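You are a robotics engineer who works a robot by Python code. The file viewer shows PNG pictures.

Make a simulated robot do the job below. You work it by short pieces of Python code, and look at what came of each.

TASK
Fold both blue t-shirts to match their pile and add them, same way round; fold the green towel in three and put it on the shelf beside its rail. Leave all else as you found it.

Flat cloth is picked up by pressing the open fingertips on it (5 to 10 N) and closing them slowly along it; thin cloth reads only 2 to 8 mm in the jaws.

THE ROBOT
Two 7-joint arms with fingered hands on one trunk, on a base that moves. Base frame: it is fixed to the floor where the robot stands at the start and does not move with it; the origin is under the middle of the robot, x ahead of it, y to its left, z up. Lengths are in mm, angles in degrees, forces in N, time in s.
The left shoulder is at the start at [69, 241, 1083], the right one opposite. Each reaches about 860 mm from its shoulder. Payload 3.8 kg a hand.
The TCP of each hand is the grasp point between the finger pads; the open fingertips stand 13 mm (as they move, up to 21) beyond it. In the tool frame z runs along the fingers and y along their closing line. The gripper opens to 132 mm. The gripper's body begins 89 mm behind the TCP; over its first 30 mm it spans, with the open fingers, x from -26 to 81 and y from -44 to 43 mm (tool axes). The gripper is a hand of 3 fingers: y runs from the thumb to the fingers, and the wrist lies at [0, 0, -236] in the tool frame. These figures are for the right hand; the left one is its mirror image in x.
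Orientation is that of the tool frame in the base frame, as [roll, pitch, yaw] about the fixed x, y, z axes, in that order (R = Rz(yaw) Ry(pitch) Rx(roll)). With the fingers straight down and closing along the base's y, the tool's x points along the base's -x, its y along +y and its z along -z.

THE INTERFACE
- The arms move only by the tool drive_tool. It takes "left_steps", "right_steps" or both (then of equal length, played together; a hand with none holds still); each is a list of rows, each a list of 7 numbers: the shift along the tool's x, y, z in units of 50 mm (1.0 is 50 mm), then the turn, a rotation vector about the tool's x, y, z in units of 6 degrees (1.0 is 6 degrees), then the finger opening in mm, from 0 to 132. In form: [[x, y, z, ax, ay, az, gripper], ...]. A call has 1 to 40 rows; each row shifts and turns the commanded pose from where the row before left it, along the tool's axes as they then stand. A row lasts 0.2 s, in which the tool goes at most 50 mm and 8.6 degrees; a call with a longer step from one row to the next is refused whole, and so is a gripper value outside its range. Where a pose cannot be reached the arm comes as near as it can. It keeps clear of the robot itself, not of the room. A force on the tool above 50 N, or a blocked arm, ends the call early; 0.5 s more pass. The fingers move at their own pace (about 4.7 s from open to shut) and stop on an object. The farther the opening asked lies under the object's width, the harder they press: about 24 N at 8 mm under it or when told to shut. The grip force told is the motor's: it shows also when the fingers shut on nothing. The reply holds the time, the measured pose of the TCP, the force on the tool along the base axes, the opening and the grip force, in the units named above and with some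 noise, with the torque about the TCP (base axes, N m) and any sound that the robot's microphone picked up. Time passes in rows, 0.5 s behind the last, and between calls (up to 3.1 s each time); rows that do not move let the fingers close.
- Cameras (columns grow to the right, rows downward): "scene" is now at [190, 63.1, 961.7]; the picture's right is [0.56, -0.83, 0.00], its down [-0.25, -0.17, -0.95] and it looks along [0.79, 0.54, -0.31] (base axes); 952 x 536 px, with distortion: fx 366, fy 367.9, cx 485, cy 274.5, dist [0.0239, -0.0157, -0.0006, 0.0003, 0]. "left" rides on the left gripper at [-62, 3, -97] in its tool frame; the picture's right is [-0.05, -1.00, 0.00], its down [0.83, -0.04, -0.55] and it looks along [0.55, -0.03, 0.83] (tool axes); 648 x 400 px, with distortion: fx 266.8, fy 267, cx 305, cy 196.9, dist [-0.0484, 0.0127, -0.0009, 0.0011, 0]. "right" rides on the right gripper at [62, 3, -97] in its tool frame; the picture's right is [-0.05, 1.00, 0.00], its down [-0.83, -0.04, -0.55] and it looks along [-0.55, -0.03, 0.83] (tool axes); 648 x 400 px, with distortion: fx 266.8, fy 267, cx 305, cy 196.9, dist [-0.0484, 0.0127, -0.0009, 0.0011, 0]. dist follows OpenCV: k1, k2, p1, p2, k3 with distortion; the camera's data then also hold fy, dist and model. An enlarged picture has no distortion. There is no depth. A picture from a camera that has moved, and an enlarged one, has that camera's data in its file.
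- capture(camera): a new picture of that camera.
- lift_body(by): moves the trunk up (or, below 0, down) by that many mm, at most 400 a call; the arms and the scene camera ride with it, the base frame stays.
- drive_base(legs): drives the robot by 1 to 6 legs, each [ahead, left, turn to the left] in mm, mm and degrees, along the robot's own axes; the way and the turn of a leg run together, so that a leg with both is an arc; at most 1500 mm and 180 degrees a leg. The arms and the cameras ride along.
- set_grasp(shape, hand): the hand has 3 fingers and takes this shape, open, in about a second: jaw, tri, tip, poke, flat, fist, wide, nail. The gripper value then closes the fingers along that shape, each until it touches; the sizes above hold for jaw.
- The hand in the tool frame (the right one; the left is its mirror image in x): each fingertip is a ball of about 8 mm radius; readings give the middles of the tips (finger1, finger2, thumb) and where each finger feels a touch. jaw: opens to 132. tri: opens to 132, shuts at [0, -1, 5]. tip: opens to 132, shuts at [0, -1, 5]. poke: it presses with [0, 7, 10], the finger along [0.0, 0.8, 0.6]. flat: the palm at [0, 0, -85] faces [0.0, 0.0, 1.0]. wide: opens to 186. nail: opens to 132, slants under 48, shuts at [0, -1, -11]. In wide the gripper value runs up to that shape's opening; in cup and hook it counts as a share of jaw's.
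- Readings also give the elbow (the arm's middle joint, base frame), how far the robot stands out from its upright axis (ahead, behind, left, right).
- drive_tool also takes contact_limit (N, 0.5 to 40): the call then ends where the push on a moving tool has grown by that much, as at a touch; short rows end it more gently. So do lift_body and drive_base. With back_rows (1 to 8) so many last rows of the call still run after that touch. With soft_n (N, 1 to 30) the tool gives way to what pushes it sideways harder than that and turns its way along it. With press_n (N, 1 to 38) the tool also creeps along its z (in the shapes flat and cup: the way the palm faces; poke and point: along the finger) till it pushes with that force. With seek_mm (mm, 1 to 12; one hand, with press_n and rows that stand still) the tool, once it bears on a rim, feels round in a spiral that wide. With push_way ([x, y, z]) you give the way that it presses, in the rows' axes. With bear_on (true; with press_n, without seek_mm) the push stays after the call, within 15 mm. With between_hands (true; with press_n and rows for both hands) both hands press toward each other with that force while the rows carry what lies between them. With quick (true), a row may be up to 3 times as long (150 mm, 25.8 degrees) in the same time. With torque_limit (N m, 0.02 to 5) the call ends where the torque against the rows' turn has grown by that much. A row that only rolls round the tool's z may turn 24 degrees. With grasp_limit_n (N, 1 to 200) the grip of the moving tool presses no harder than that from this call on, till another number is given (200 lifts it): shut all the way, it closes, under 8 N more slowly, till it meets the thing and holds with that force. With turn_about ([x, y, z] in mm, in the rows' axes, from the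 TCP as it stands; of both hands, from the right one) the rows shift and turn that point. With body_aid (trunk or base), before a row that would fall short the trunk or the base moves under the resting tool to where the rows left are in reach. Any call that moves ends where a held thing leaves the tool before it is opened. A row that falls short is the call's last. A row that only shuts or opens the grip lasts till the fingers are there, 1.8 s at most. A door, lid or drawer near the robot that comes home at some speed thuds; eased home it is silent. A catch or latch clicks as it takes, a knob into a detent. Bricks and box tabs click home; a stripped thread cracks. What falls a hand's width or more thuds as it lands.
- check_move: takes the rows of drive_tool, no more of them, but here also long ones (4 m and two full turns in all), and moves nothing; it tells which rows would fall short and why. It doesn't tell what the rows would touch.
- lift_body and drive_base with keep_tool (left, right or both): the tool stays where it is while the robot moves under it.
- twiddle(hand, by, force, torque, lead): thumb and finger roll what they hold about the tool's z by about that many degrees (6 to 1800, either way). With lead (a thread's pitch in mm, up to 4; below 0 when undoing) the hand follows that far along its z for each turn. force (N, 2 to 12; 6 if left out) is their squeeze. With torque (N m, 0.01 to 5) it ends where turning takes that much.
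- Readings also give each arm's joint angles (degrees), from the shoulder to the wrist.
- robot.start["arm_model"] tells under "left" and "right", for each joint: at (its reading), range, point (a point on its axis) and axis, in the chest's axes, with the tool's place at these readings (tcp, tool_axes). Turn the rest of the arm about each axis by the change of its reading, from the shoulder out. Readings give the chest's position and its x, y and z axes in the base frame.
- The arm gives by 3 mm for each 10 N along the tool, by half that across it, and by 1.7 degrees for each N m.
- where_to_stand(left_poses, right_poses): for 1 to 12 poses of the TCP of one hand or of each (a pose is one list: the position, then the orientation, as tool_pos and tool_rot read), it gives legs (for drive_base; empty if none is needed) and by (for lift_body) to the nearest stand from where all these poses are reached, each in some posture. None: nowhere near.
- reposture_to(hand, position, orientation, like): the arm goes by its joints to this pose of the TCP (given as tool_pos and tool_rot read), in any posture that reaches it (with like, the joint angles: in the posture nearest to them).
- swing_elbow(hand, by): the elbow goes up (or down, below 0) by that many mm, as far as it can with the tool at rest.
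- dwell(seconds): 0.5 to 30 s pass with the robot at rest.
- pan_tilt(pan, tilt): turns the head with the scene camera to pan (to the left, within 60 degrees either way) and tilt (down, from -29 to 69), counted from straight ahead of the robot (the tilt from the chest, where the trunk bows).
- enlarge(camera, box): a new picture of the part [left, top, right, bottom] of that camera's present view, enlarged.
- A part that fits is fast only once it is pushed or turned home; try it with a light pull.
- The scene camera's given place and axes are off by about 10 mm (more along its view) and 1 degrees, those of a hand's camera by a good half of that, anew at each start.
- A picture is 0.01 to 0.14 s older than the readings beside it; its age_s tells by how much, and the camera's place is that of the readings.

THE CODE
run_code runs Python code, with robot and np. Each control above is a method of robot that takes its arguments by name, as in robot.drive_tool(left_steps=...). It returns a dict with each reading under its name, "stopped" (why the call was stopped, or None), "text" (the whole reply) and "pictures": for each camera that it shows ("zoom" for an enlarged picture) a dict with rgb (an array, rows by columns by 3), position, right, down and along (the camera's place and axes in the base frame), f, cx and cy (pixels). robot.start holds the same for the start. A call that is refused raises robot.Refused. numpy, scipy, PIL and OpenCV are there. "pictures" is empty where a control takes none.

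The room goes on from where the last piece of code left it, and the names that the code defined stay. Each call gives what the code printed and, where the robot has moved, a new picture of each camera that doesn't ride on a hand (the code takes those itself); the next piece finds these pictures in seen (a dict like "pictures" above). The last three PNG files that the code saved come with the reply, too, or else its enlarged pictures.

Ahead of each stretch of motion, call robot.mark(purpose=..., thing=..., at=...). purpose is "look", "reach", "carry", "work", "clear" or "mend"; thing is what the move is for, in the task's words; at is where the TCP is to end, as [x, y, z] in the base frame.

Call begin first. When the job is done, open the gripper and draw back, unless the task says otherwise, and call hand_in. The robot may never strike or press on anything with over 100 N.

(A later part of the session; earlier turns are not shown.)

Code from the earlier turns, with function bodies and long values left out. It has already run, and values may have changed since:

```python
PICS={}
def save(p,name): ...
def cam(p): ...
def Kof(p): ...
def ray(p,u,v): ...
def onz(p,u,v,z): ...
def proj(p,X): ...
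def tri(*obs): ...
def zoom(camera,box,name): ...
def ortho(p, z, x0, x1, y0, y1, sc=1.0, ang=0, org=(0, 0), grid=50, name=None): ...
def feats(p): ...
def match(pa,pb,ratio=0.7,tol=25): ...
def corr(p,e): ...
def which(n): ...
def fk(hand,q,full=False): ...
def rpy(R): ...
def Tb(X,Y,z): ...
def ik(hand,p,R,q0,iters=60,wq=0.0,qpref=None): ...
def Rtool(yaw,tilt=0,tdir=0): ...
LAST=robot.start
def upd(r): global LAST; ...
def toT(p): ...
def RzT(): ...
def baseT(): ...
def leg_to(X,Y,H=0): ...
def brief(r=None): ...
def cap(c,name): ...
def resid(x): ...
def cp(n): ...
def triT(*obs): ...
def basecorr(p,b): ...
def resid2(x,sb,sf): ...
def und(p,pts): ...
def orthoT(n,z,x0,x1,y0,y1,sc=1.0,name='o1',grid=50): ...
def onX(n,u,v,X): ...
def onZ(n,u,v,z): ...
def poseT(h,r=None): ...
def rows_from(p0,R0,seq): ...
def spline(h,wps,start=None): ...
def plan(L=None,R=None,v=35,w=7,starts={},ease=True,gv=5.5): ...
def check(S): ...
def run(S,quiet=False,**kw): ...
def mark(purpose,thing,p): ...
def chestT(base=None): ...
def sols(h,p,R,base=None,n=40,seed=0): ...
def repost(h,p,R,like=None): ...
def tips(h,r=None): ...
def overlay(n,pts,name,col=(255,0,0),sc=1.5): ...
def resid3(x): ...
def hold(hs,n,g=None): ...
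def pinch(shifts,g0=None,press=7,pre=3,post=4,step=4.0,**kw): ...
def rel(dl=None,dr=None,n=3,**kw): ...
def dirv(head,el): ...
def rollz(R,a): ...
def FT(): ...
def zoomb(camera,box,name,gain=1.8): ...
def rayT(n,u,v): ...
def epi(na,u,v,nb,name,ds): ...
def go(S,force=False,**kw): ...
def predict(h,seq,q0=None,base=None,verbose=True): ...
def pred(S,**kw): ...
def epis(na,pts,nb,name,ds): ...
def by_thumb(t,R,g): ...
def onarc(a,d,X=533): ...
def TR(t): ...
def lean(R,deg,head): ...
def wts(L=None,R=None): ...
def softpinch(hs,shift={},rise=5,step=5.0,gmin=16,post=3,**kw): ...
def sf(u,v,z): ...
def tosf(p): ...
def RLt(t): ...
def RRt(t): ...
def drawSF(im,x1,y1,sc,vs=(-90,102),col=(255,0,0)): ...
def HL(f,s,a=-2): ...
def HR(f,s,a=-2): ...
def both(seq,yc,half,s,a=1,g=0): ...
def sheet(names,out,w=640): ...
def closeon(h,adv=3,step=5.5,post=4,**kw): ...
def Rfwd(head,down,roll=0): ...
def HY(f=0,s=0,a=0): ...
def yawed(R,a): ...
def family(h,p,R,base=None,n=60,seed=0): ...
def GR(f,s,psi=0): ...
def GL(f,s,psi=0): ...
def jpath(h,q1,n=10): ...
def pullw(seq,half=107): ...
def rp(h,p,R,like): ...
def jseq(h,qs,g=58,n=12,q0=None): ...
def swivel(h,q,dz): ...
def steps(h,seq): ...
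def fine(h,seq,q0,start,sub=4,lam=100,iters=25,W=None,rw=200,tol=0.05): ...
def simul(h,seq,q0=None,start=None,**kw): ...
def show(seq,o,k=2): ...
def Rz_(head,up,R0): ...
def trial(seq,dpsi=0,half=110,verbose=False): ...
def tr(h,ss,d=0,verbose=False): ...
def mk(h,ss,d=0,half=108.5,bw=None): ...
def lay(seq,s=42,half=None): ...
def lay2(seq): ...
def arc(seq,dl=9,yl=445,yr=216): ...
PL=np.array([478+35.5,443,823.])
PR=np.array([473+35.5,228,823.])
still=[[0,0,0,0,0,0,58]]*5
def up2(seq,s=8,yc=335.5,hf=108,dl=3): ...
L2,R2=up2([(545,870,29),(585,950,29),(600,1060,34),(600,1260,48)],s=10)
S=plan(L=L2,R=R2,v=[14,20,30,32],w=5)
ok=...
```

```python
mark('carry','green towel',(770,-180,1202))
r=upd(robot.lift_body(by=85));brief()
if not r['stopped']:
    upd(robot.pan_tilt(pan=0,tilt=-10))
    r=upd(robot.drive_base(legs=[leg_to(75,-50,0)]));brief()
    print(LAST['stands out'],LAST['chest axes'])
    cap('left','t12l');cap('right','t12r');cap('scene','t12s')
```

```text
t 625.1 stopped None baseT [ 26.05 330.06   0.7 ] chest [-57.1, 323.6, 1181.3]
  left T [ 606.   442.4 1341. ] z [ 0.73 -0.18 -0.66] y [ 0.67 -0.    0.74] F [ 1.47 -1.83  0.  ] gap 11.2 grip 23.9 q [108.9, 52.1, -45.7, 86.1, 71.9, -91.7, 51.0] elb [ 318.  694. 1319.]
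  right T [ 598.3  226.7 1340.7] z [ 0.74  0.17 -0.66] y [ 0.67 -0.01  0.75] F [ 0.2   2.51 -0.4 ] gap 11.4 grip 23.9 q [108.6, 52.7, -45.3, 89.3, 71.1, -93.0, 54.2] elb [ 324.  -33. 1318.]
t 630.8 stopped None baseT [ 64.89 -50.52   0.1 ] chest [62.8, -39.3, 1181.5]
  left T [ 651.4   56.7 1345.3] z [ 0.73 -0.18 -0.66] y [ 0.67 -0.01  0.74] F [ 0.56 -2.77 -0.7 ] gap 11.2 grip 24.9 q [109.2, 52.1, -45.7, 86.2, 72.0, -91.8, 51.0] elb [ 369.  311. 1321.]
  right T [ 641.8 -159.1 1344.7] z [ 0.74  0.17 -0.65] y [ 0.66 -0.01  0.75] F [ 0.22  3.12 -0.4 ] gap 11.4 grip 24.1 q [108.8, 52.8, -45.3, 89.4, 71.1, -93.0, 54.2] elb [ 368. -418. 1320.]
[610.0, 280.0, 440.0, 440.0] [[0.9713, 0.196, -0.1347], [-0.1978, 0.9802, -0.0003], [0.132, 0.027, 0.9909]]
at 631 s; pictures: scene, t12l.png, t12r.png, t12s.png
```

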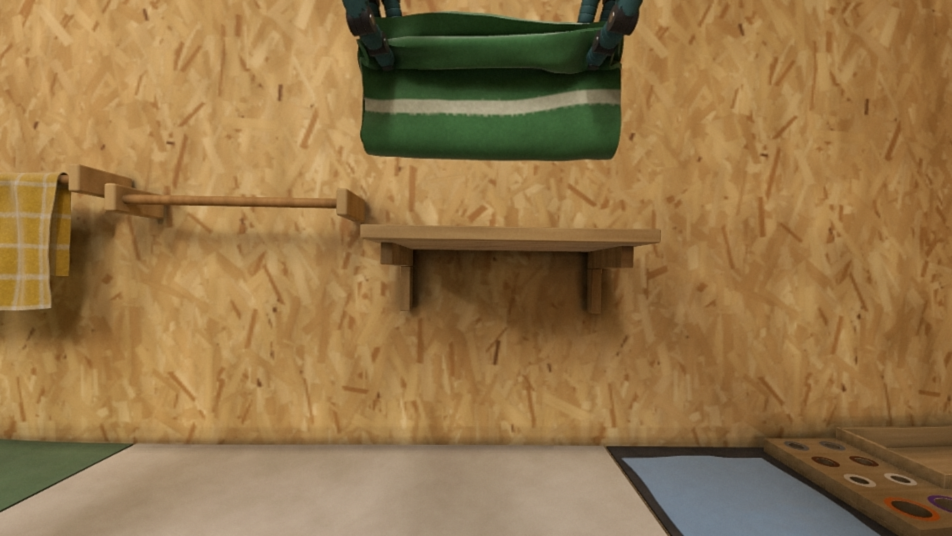

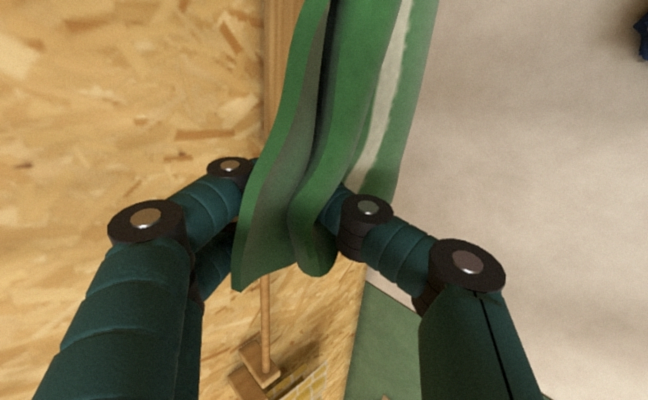

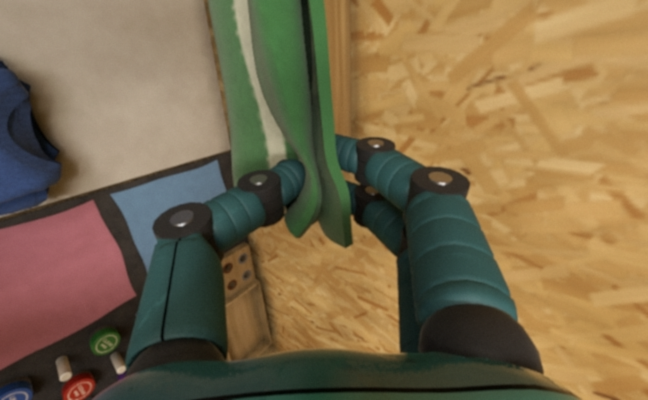

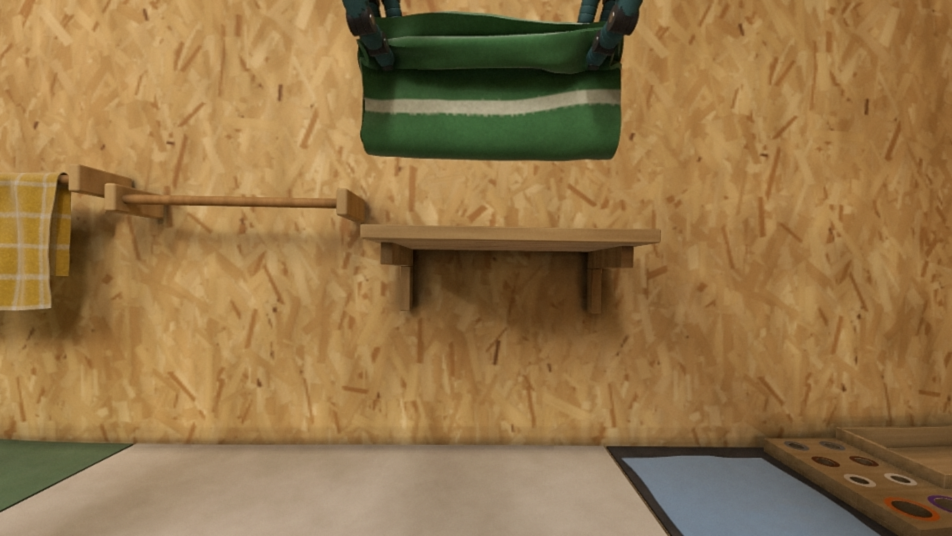

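```python
print('front-left top',triT(('t3s',678,130),('t12s',361,224)),'bottom',triT(('t3s',678,142),('t12s',361,237)))
P=triT(('t3s',678,130),('t12s',361,224))[0]
print('front-right',onX('t12s',660,229,P[0]),'mid',onX('t12s',510,227,P[0]))
print('bracket foot',triT(('t3s',626,248),('t12s',405,310)),triT(('t3s',816,251),('t12s',594,314)))
for X in (650,665,680): print('towel bottom',onX('t12s',367,154,X),onX('t12s',490,159,X),onX('t12s',612,158,X))
print(triT(('t12l',396,195),('t12s',364,150)),triT(('t12r',233,175),('t12s',615,155)))
print(toT(PICS['t12s']['position']))
```

```text
front-left top (array([ 725.,  108., 1180.]), [0.9, 0.9]) bottom (array([ 725.,  108., 1164.]), [0.1, 0.1])
front-right [ 725. -272. 1180.] mid [ 725.  -80. 1180.]
bracket foot (array([ 922.,   92., 1051.]), [0.6, 0.6]) (array([ 942., -257., 1048.]), [2.2, 2.2])
towel bottom [ 650.   79. 1245.] [ 650.  -52. 1243.] [ 650. -182. 1246.]
towel bottom [ 665.   83. 1250.] [ 665.  -52. 1247.] [ 665. -188. 1250.]
towel bottom [ 680.   88. 1255.] [ 680.  -53. 1252.] [ 680. -193. 1255.]
(array([ 657.,   82., 1251.]), [2.0, 2.0]) (array([ 658., -185., 1251.]), [2.8, 2.8])
[ 286.76  -51.09 1113.2 ]
at 631 s; pictures: none, as the robot has not moved
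```

```python
def sh(seq,s=10,yc=-79,hf=107.5,dl=2):
    L=[((e[0]+dl,yc+hf,e[1]),GL(e[2],s,0),0) for e in seq];R=[((e[0]-dl,yc-hf,e[1]),GR(e[2],s,0),0) for e in seq];return L,R
L1,R1=sh([(790,1325,55),(866,1296,58)])
L2,R2=sh([(856,1275,55),(818,1238,46),(774,1207,33)])
S=plan(L=L1+L2,R=R1+R2,v=20)
for h in S: show(S[h],simul(h,S[h]),3)
print(check(S))
S=plan(L=L1,R=R1,v=20)
mark('carry','green towel',(772,-186,1206))
r=go(S)
cap('left','t13l');cap('right','t13r');zoomb('scene',[340,90,690,290],'z1',1.2)
```

```text
[ 696.   46. 1341.] [109.  48. -48.  78.  68. -86.  47.] 0.0 [ 380.  288. 1317.] [ 518.   88. 1491.]
[ 749.   34. 1333.] [110.  42. -50.  66.  64. -79.  41.] 0.0 [ 392.  257. 1312.] [ 565.   75. 1475.]
[ 804.   28. 1322.] [111.  35. -52.  51.  62. -70.  34.] 0.0 [ 400.  220. 1307.] [ 612.   70. 1454.]
[ 858.   28. 1304.] [115.  22. -51.  19.  64. -57.  17.] 0.0 [ 397.  143. 1315.] [ 663.   70. 1430.]
[ 844.   28. 1259.] [118.  16. -48.   3.  67. -59.   8.] 5.5 [ 387.  105. 1320.] [ 670.   68. 1411.]
[ 800.   28. 1223.] [118.  16. -45.   3.  66. -72.   9.] 14.1 [ 387.  104. 1322.] [ 669.   66. 1412.]
[ 776.   28. 1207.] [118.  16. -42.   3.  65. -79.  10.] 14.6 [ 386.  104. 1322.] [ 669.   66. 1412.]
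[ 688. -170. 1340.] [108.  51. -47.  82.  68. -87.  48.] 0.0 [ 374. -410. 1312.] [ 509. -210. 1489.]
[ 744. -182. 1333.] [107.  48. -48.  70.  65. -80.  40.] 0.0 [ 383. -395. 1304.] [ 559. -222. 1474.]
[ 800. -186. 1322.] [107.  42. -49.  56.  63. -71.  31.] 0.0 [ 395. -366. 1298.] [ 609. -227. 1454.]
[ 854. -186. 1304.] [110.  33. -49.  34.  64. -61.  19.] 0.0 [ 404. -313. 1299.] [ 659. -227. 1430.]
[ 840. -186. 1259.] [106.  35. -50.  41.  65. -66.  23.] 0.0 [ 407. -329. 1281.] [ 659. -228. 1406.]
[ 796. -186. 1223.] [103.  38. -50.  49.  69. -77.  28.] 0.0 [ 406. -349. 1272.] [ 647. -228. 1401.]
[ 772. -186. 1207.] [103.  38. -49.  50.  72. -84.  29.] 0.0 [ 406. -351. 1272.] [ 645. -228. 1402.]
every row is in reach
left fingertips at the last pose, as now bent (base frame): [[768.0, 171.0, 1211.0], [768.0, 195.0, 1208.0], [748.0, 180.0, 1201.0]]
right fingertips at the last pose, as now bent (base frame): [[802.0, -16.0, 1211.0], [809.0, -39.0, 1208.0], [786.0, -32.0, 1201.0]]
t 634.2 stopped None baseT [ 64.95 -50.74   0.1 ] chest [62.5, -40.2, 1181.9]
  left T [ 866.5   27.7 1294.4] z [ 0.84 -0.17 -0.52] y [0.53 0.   0.85] F [ 1.62 -2.57 -0.3 ] gap 10.4 grip 23.6 q [115.5, 18.7, -42.3, 11.8, 57.6, -54.5, 12.5] elb [ 395.  125. 1314.]
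  right T [ 863.7 -186.8 1296.1] z [ 0.84  0.17 -0.52] y [ 0.53 -0.    0.85] F [ 0.32  3.1  -0.6 ] gap 11.4 grip 23.9 q [108.9, 30.9, -47.2, 30.7, 61.8, -58.9, 17.3] elb [ 405. -303. 1295.]
at 635 s; pictures: scene, t13l.png, t13r.png, z1.png
```

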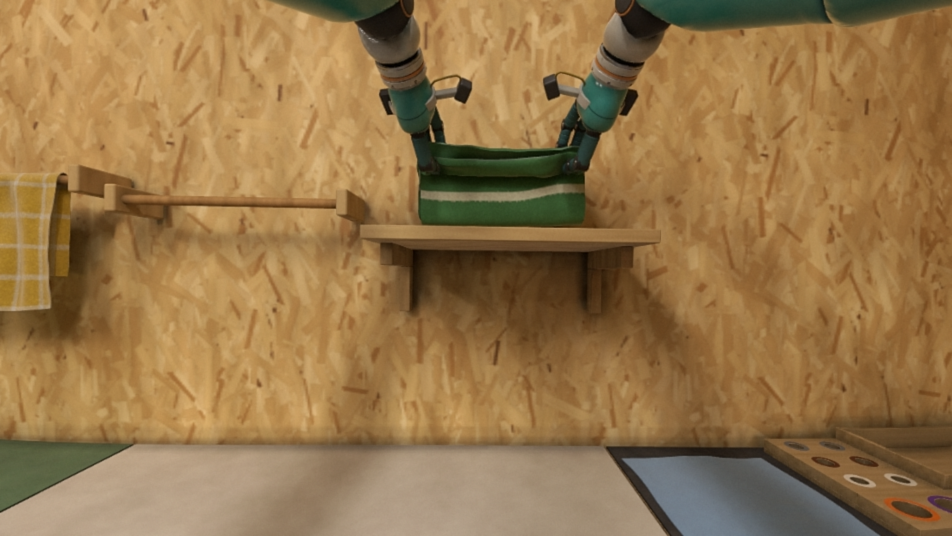

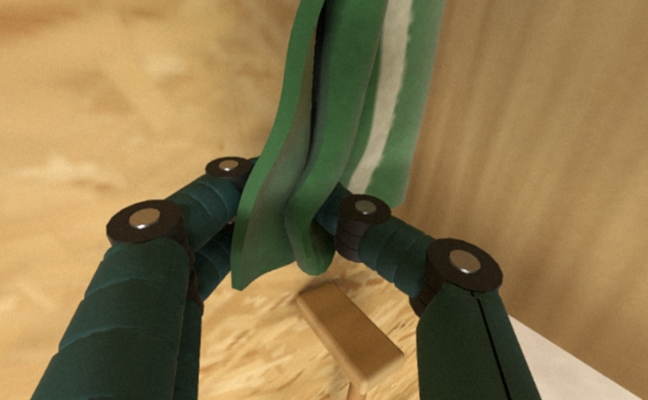

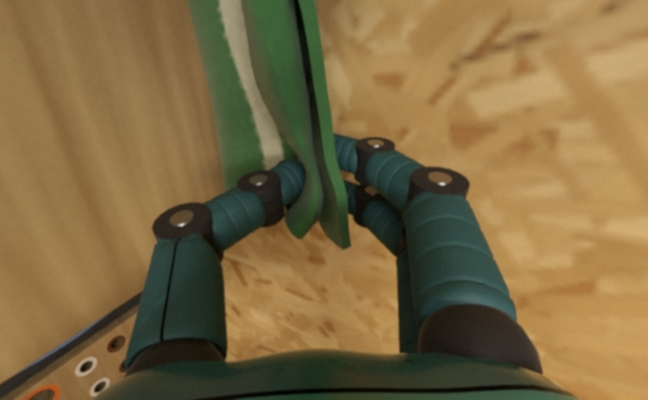

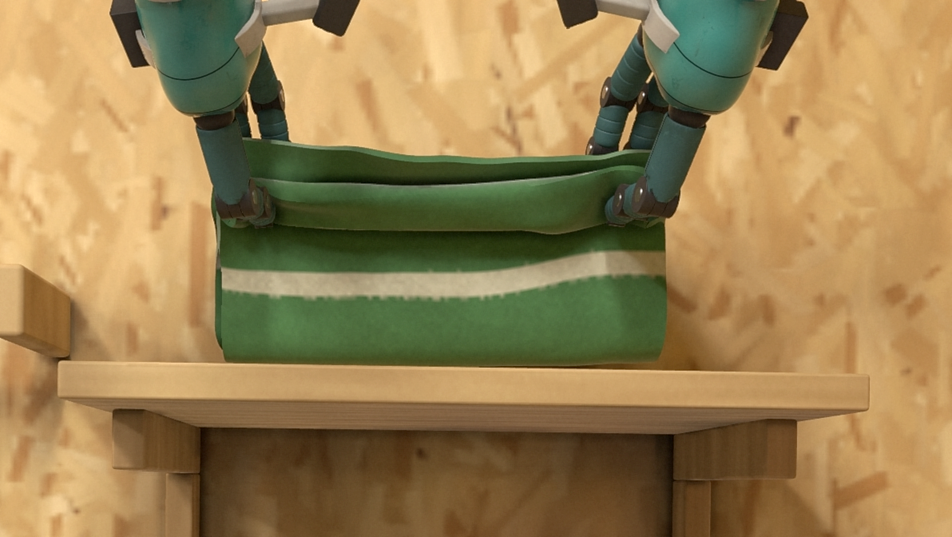

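```python
L2,R2=sh([(857,1276,58),(820,1243,52),(774,1208,37)],dl=1.5)
S=plan(L=L2,R=R2,v=12,w=4)
ok=True
for h in S: o=simul(h,S[h]);show(S[h],o,3);ok&=max(x[1] for x in o)<2
if ok:
    r=go(S);cap('left','t14l');cap('right','t14r');zoomb('scene',[340,90,690,290],'z1',1.2)
```

```text
[ 854.   28. 1270.] [106.  27. -45.  36.  54. -61.  25.] 0.0 [ 411.  183. 1276.] [ 659.   70. 1398.]
[ 827.   28. 1247.] [102.  31. -45.  49.  54. -68.  32.] 0.0 [ 413.  212. 1258.] [ 642.   70. 1388.]
[ 799.   28. 1225.] [102.  32. -44.  51.  58. -76.  33.] 0.0 [ 413.  216. 1258.] [ 637.   70. 1392.]
[ 776.   28. 1208.] [102.  31. -44.  51.  62. -83.  33.] 0.0 [ 413.  216. 1258.] [ 635.   70. 1394.]
[ 851. -186. 1270.] [104.  35. -48.  44.  60. -61.  25.] 0.0 [ 408. -337. 1272.] [ 656. -228. 1398.]
[ 824. -186. 1247.] [100.  39. -48.  55.  61. -67.  31.] 0.0 [ 405. -363. 1259.] [ 639. -228. 1388.]
[ 796. -186. 1225.] [100.  40. -48.  57.  65. -75.  31.] 0.0 [ 404. -367. 1260.] [ 634. -228. 1392.]
[ 772. -186. 1208.] [100.  40. -48.  57.  69. -82.  32.] 0.0 [ 404. -367. 1260.] [ 632. -228. 1394.]
t 637.5 stopped None baseT [ 64.95 -50.74   0.1 ] chest [62.4, -40.1, 1181.9]
  left T [ 777.4   28.8 1210. ] z [ 0.6  -0.17 -0.78] y [ 0.8 -0.   0.6] F [ 0.58 -2.67 -0.3 ] gap 10.4 grip 23.8 q [101.9, 31.1, -43.2, 50.5, 61.4, -82.8, 32.8] elb [ 412.  214. 1259.]
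  right T [ 773.1 -186.5 1208. ] z [ 0.6   0.18 -0.78] y [0.79 0.   0.61] F [ 0.4   2.98 -0.5 ] gap 11.2 grip 24.0 q [99.4, 39.9, -46.3, 57.1, 67.7, -81.7, 31.7] elb [ 404. -367. 1257.]
at 638 s; pictures: scene, t14l.png, t14r.png, z1.png
```

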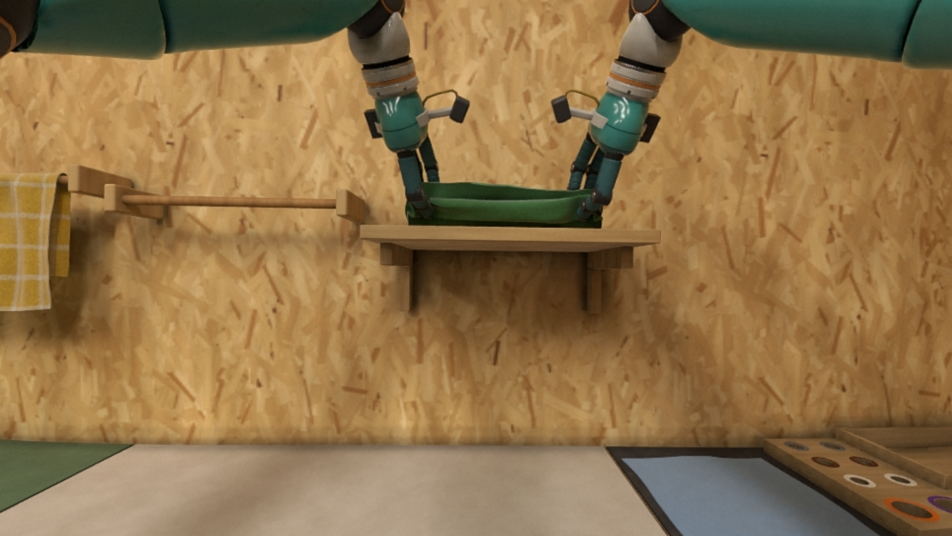

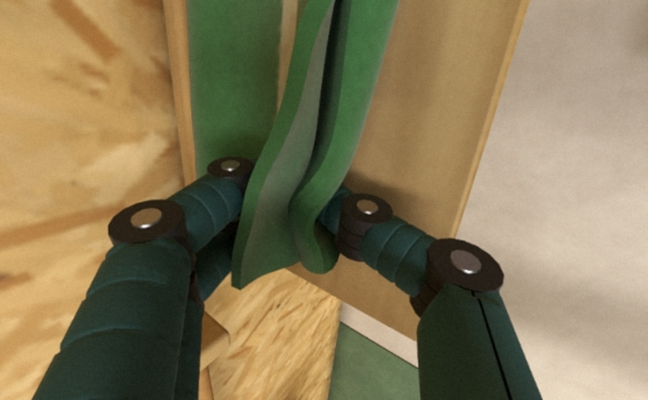

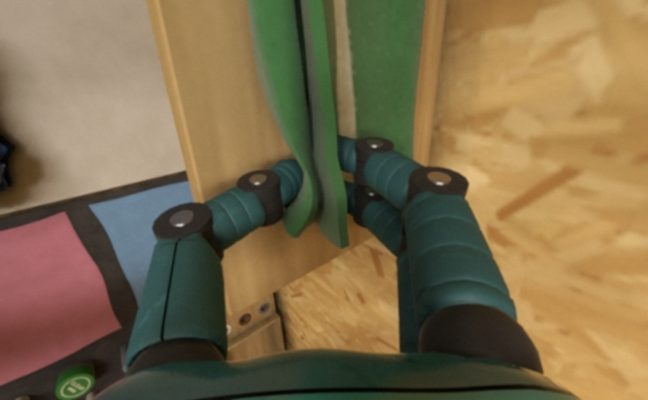

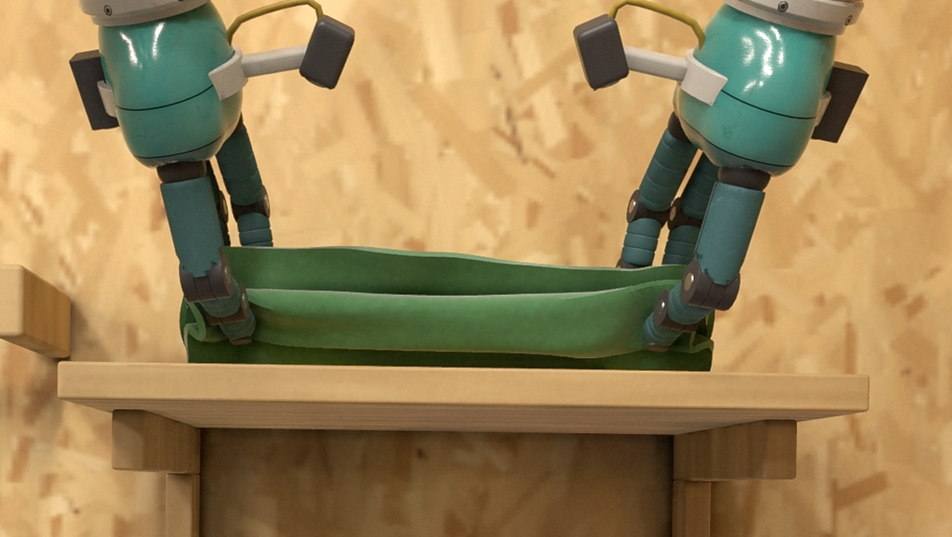

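```python
for z in (1175,1180):
    print(z,'front L',onZ('t14l',456,235,z),onZ('t14l',526,5,z),'R',onZ('t14r',191,190,z),onZ('t14r',150,5,z))
    print(z,'back L',onZ('t14l',182,170,z),onZ('t14l',164,5,z),'R',onZ('t14r',433,155,z),onZ('t14r',447,5,z))
for z in (1192,1198): print(z,'far fold L',onZ('t14l',196,150,z),onZ('t14l',187,5,z),'R',onZ('t14r',414,140,z),onZ('t14r',426,5,z))
print('stripe',onZ('t14l',288,30,1194),onZ('t14r',343,50,1194))
print(tips('left').round(0),tips('right').round(0))
```

```text
1175 front L [ 720.1   39.3 1175. ] [ 721.1  -45.7 1175. ] R [ 725.9 -191.1 1175. ] [ 726.4 -115.1 1175. ]
1175 back L [ 947.9   64.6 1175. ] [ 945.3  -66.2 1175. ] R [ 954.1 -219.7 1175. ] [ 945.3  -94.5 1175. ]
1180 front L [ 719.9   36.9 1180. ] [ 720.8  -44.6 1180. ] R [ 724.9 -189.3 1180. ] [ 725.4 -116.3 1180. ]
1180 back L [ 938.3   61.2 1180. ] [ 935.8  -64.2 1180. ] R [ 944.3 -216.9 1180. ] [ 935.9  -96.5 1180. ]
1192 far fold L [ 891.2   31.9 1192. ] [ 886.1  -56.8 1192. ] R [ 888.2 -191.7 1192. ] [ 886.6 -103.9 1192. ]
1198 far fold L [ 881.1   29.  1198. ] [ 876.3  -54.6 1198. ] R [ 878.2 -189.2 1198. ] [ 876.7 -106.2 1198. ]
stripe [ 804.4  -38.9 1194. ] [ 809.8 -131.9 1194. ]
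[[ 787.   16. 1216.]
 [ 792.   39. 1212.]
 [ 771.   29. 1203.]] [[ 784. -174. 1214.]
 [ 786. -197. 1210.]
 [ 766. -186. 1202.]]
at 638 s; pictures: none, as the robot has not moved
```

```python
W={}
for h,Gf,sg in (('left',GL,1),('right',GR,-1)):
    th=tips(h)[2].copy();w=[]
    for dx,z,f,g in ((-2,1196,36,17),(-16,1194.5,34,28),(-52,1194.5,31,46)):
        R1=Gf(f,10,0);t=np.array([th[0]+dx,th[1],z]);w.append((t-R1@np.array([0,-(g/2+8.6),4.2]),R1,g))
    pe=w[-1][0]
    w+=[(pe+np.array([-25,4*sg,40]),Gf(34,16,0),52),((680,-79+sg*112,1320),Gf(42,30,0),56)]
    W[h]=w;print(h,[np.round(x[0]) for x in w])
S=plan(L=W['left'],R=W['right'],v=[8,10,10,18,24],w=5)
ok=True
for h in S: o=simul(h,S[h]);show(S[h],o,4);ok&=max(x[1] for x in o)<2
mark('clear','green towel',W['right'][-1][0])
if ok:
    r=go(S);cap('left','t15l');cap('right','t15r');zoomb('scene',[340,140,690,290],'z1',1.2)
```

```text
left [array([ 781.,   30., 1209.]), array([ 772.,   30., 1211.]), array([ 744.,   30., 1214.]), array([ 719.,   34., 1254.]), array([ 680,   33, 1320])]
right [array([ 776., -187., 1209.]), array([ 767., -187., 1211.]), array([ 739., -187., 1214.]), array([ 714., -191., 1254.]), array([ 680, -191, 1320])]
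[ 781.   30. 1209.] [103.  30. -43.  46.  62. -83.  30.] 0.0 [ 412.  204. 1265.] [ 645.   71. 1398.]
[ 755.   30. 1212.] [103.  31. -42.  51.  64. -89.  33.] 0.0 [ 411.  214. 1266.] [ 631.   71. 1410.]
[ 719.   34. 1255.] [101.  38. -37.  63.  69. -92.  37.] 0.0 [ 405.  252. 1266.] [ 592.   99. 1443.]
[ 680.   33. 1320.] [ 97.  44. -27.  76.  76. -88.  37.] 0.0 [ 395.  295. 1256.] [ 543.  151. 1472.]
[ 776. -187. 1210.] [101.  38. -46.  53.  68. -83.  30.] 0.0 [ 406. -356. 1263.] [ 640. -228. 1399.]
[ 750. -187. 1212.] [101.  40. -46.  57.  71. -88.  33.] 0.0 [ 403. -365. 1266.] [ 626. -228. 1410.]
[ 714. -191. 1255.] [ 99.  46. -40.  67.  76. -90.  35.] 0.0 [ 391. -401. 1269.] [ 587. -256. 1443.]
[ 680. -191. 1320.] [ 96.  53. -30.  76.  84. -85.  33.] 0.0 [ 374. -440. 1263.] [ 543. -309. 1472.]
t 641.3 stopped None baseT [ 64.95 -50.74   0.1 ] chest [62.6, -40.0, 1181.8]
  left T [ 680.3   34.1 1320. ] z [ 0.58 -0.5  -0.64] y [0.74 0.   0.67] F [ 1.04 -0.92 -0.3 ] gap 54.3 grip 0.2 q [96.7, 44.6, -27.6, 76.0, 75.9, -87.5, 37.1] elb [ 394.  297. 1257.]
  right T [ 680.7 -190.6 1320.9] z [ 0.57  0.5  -0.65] y [0.75 0.   0.66] F [ 0.3   1.47 -0.3 ] gap 54.6 grip 0.0 q [96.2, 52.6, -30.7, 75.3, 83.9, -85.4, 32.2] elb [ 375. -439. 1265.]
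at 641 s; pictures: scene, t15l.png, t15r.png, z1.png
```

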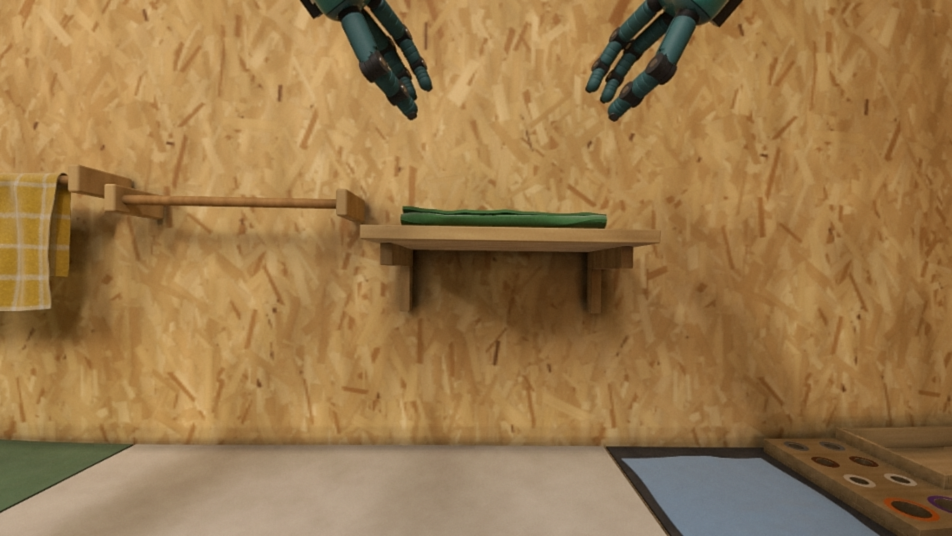

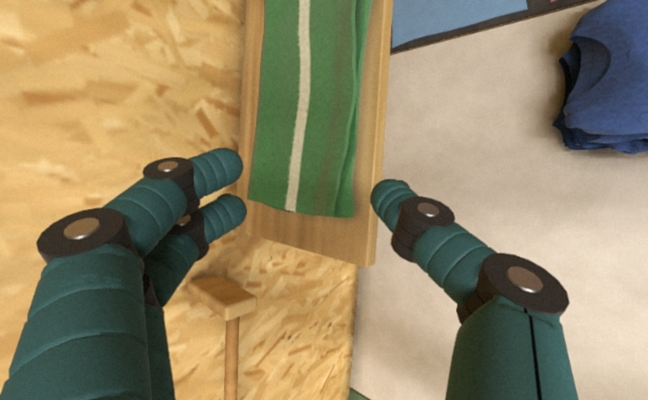

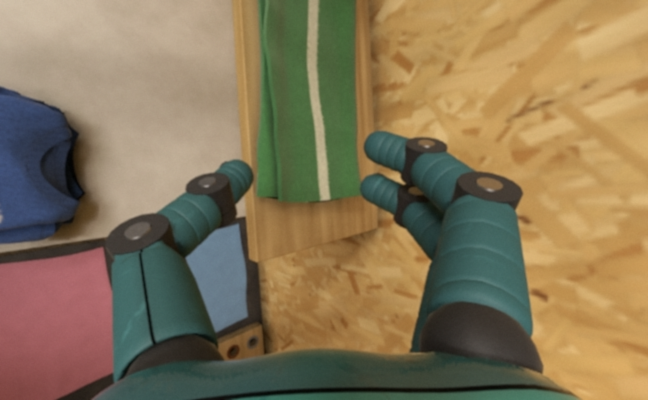

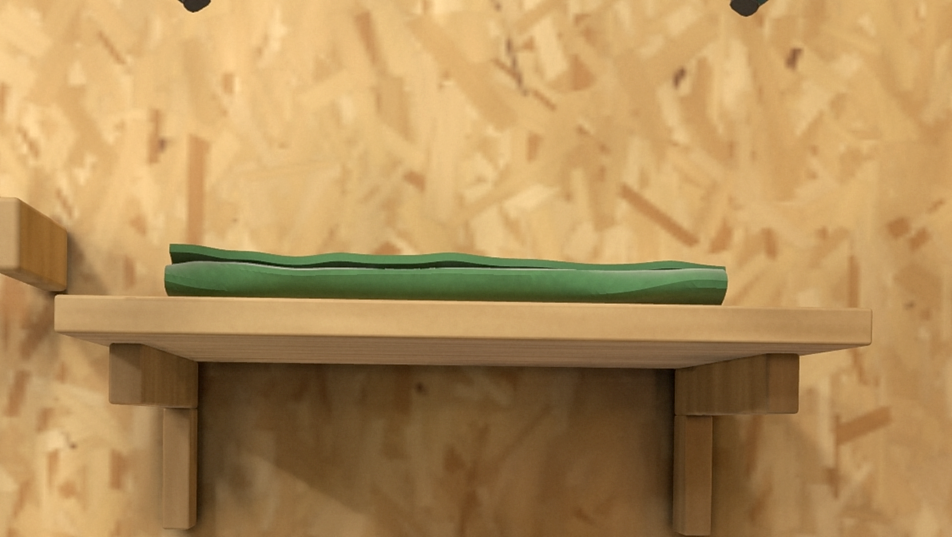

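```python
print('near L',onZ('t15l',353,216,1192),'far L',onZ('t15l',249,198,1194),'near R',onZ('t15r',259,197,1190),'far R',onZ('t15r',361,193,1192))
print('shelf corners',onZ('t15l',372,266,1179),onZ('t15r',256,261,1179))
mark('look','blue t-shirts',toT(LAST['right_tool_pos']))
upd(robot.pan_tilt(pan=-22,tilt=48))
cap('scene','t16s');zoomb('left',[215,0,420,270],'z2',1.2);zoomb('right',[215,0,420,270],'z3',1.2)
```

```text
near L [ 730.8   56.9 1192. ] far L [ 885.4   54.2 1194. ] near R [ 729.7 -208.6 1190. ] far R [ 886.6 -215.8 1192. ]
shelf corners [ 714.1  103.1 1179. ] [ 728.  -274.4 1179. ]
at 643 s; pictures: scene, t16s.png, z2.png, z3.png
```

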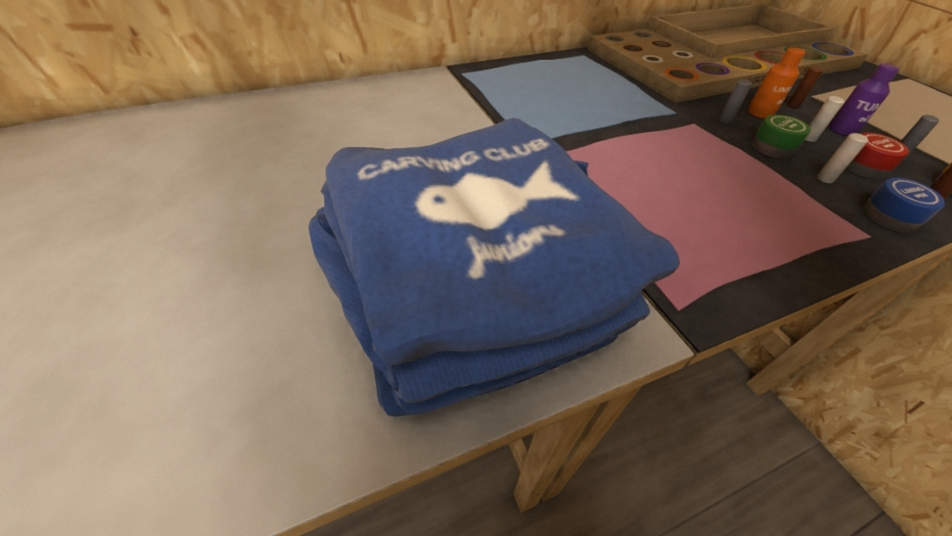

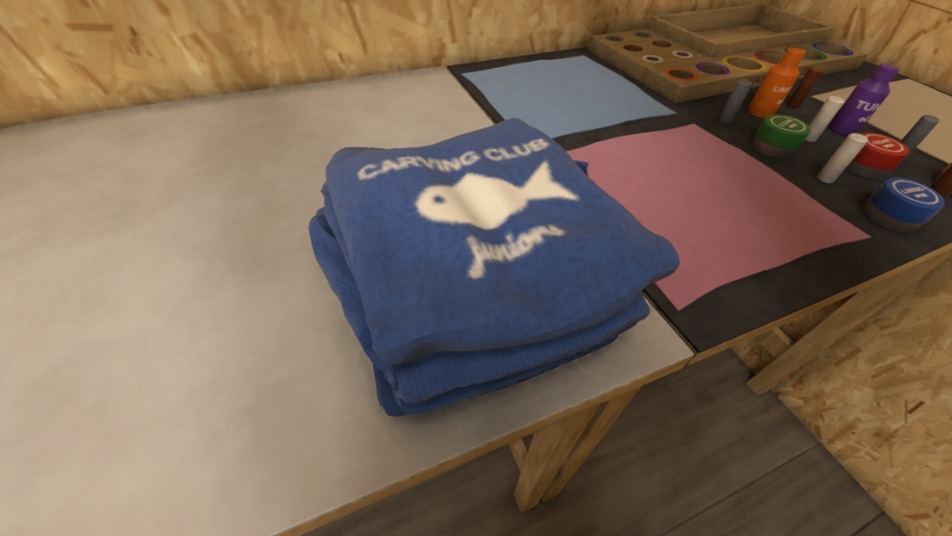

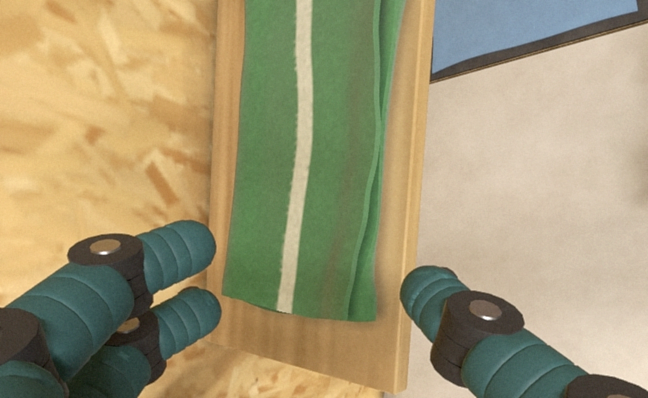

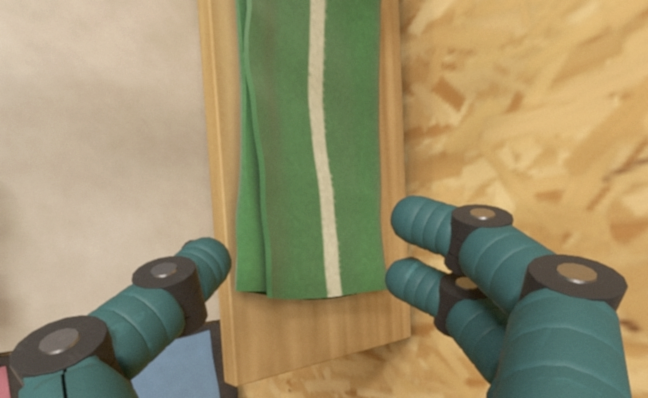

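Request:
hand_in()

```text
Handed in.
```

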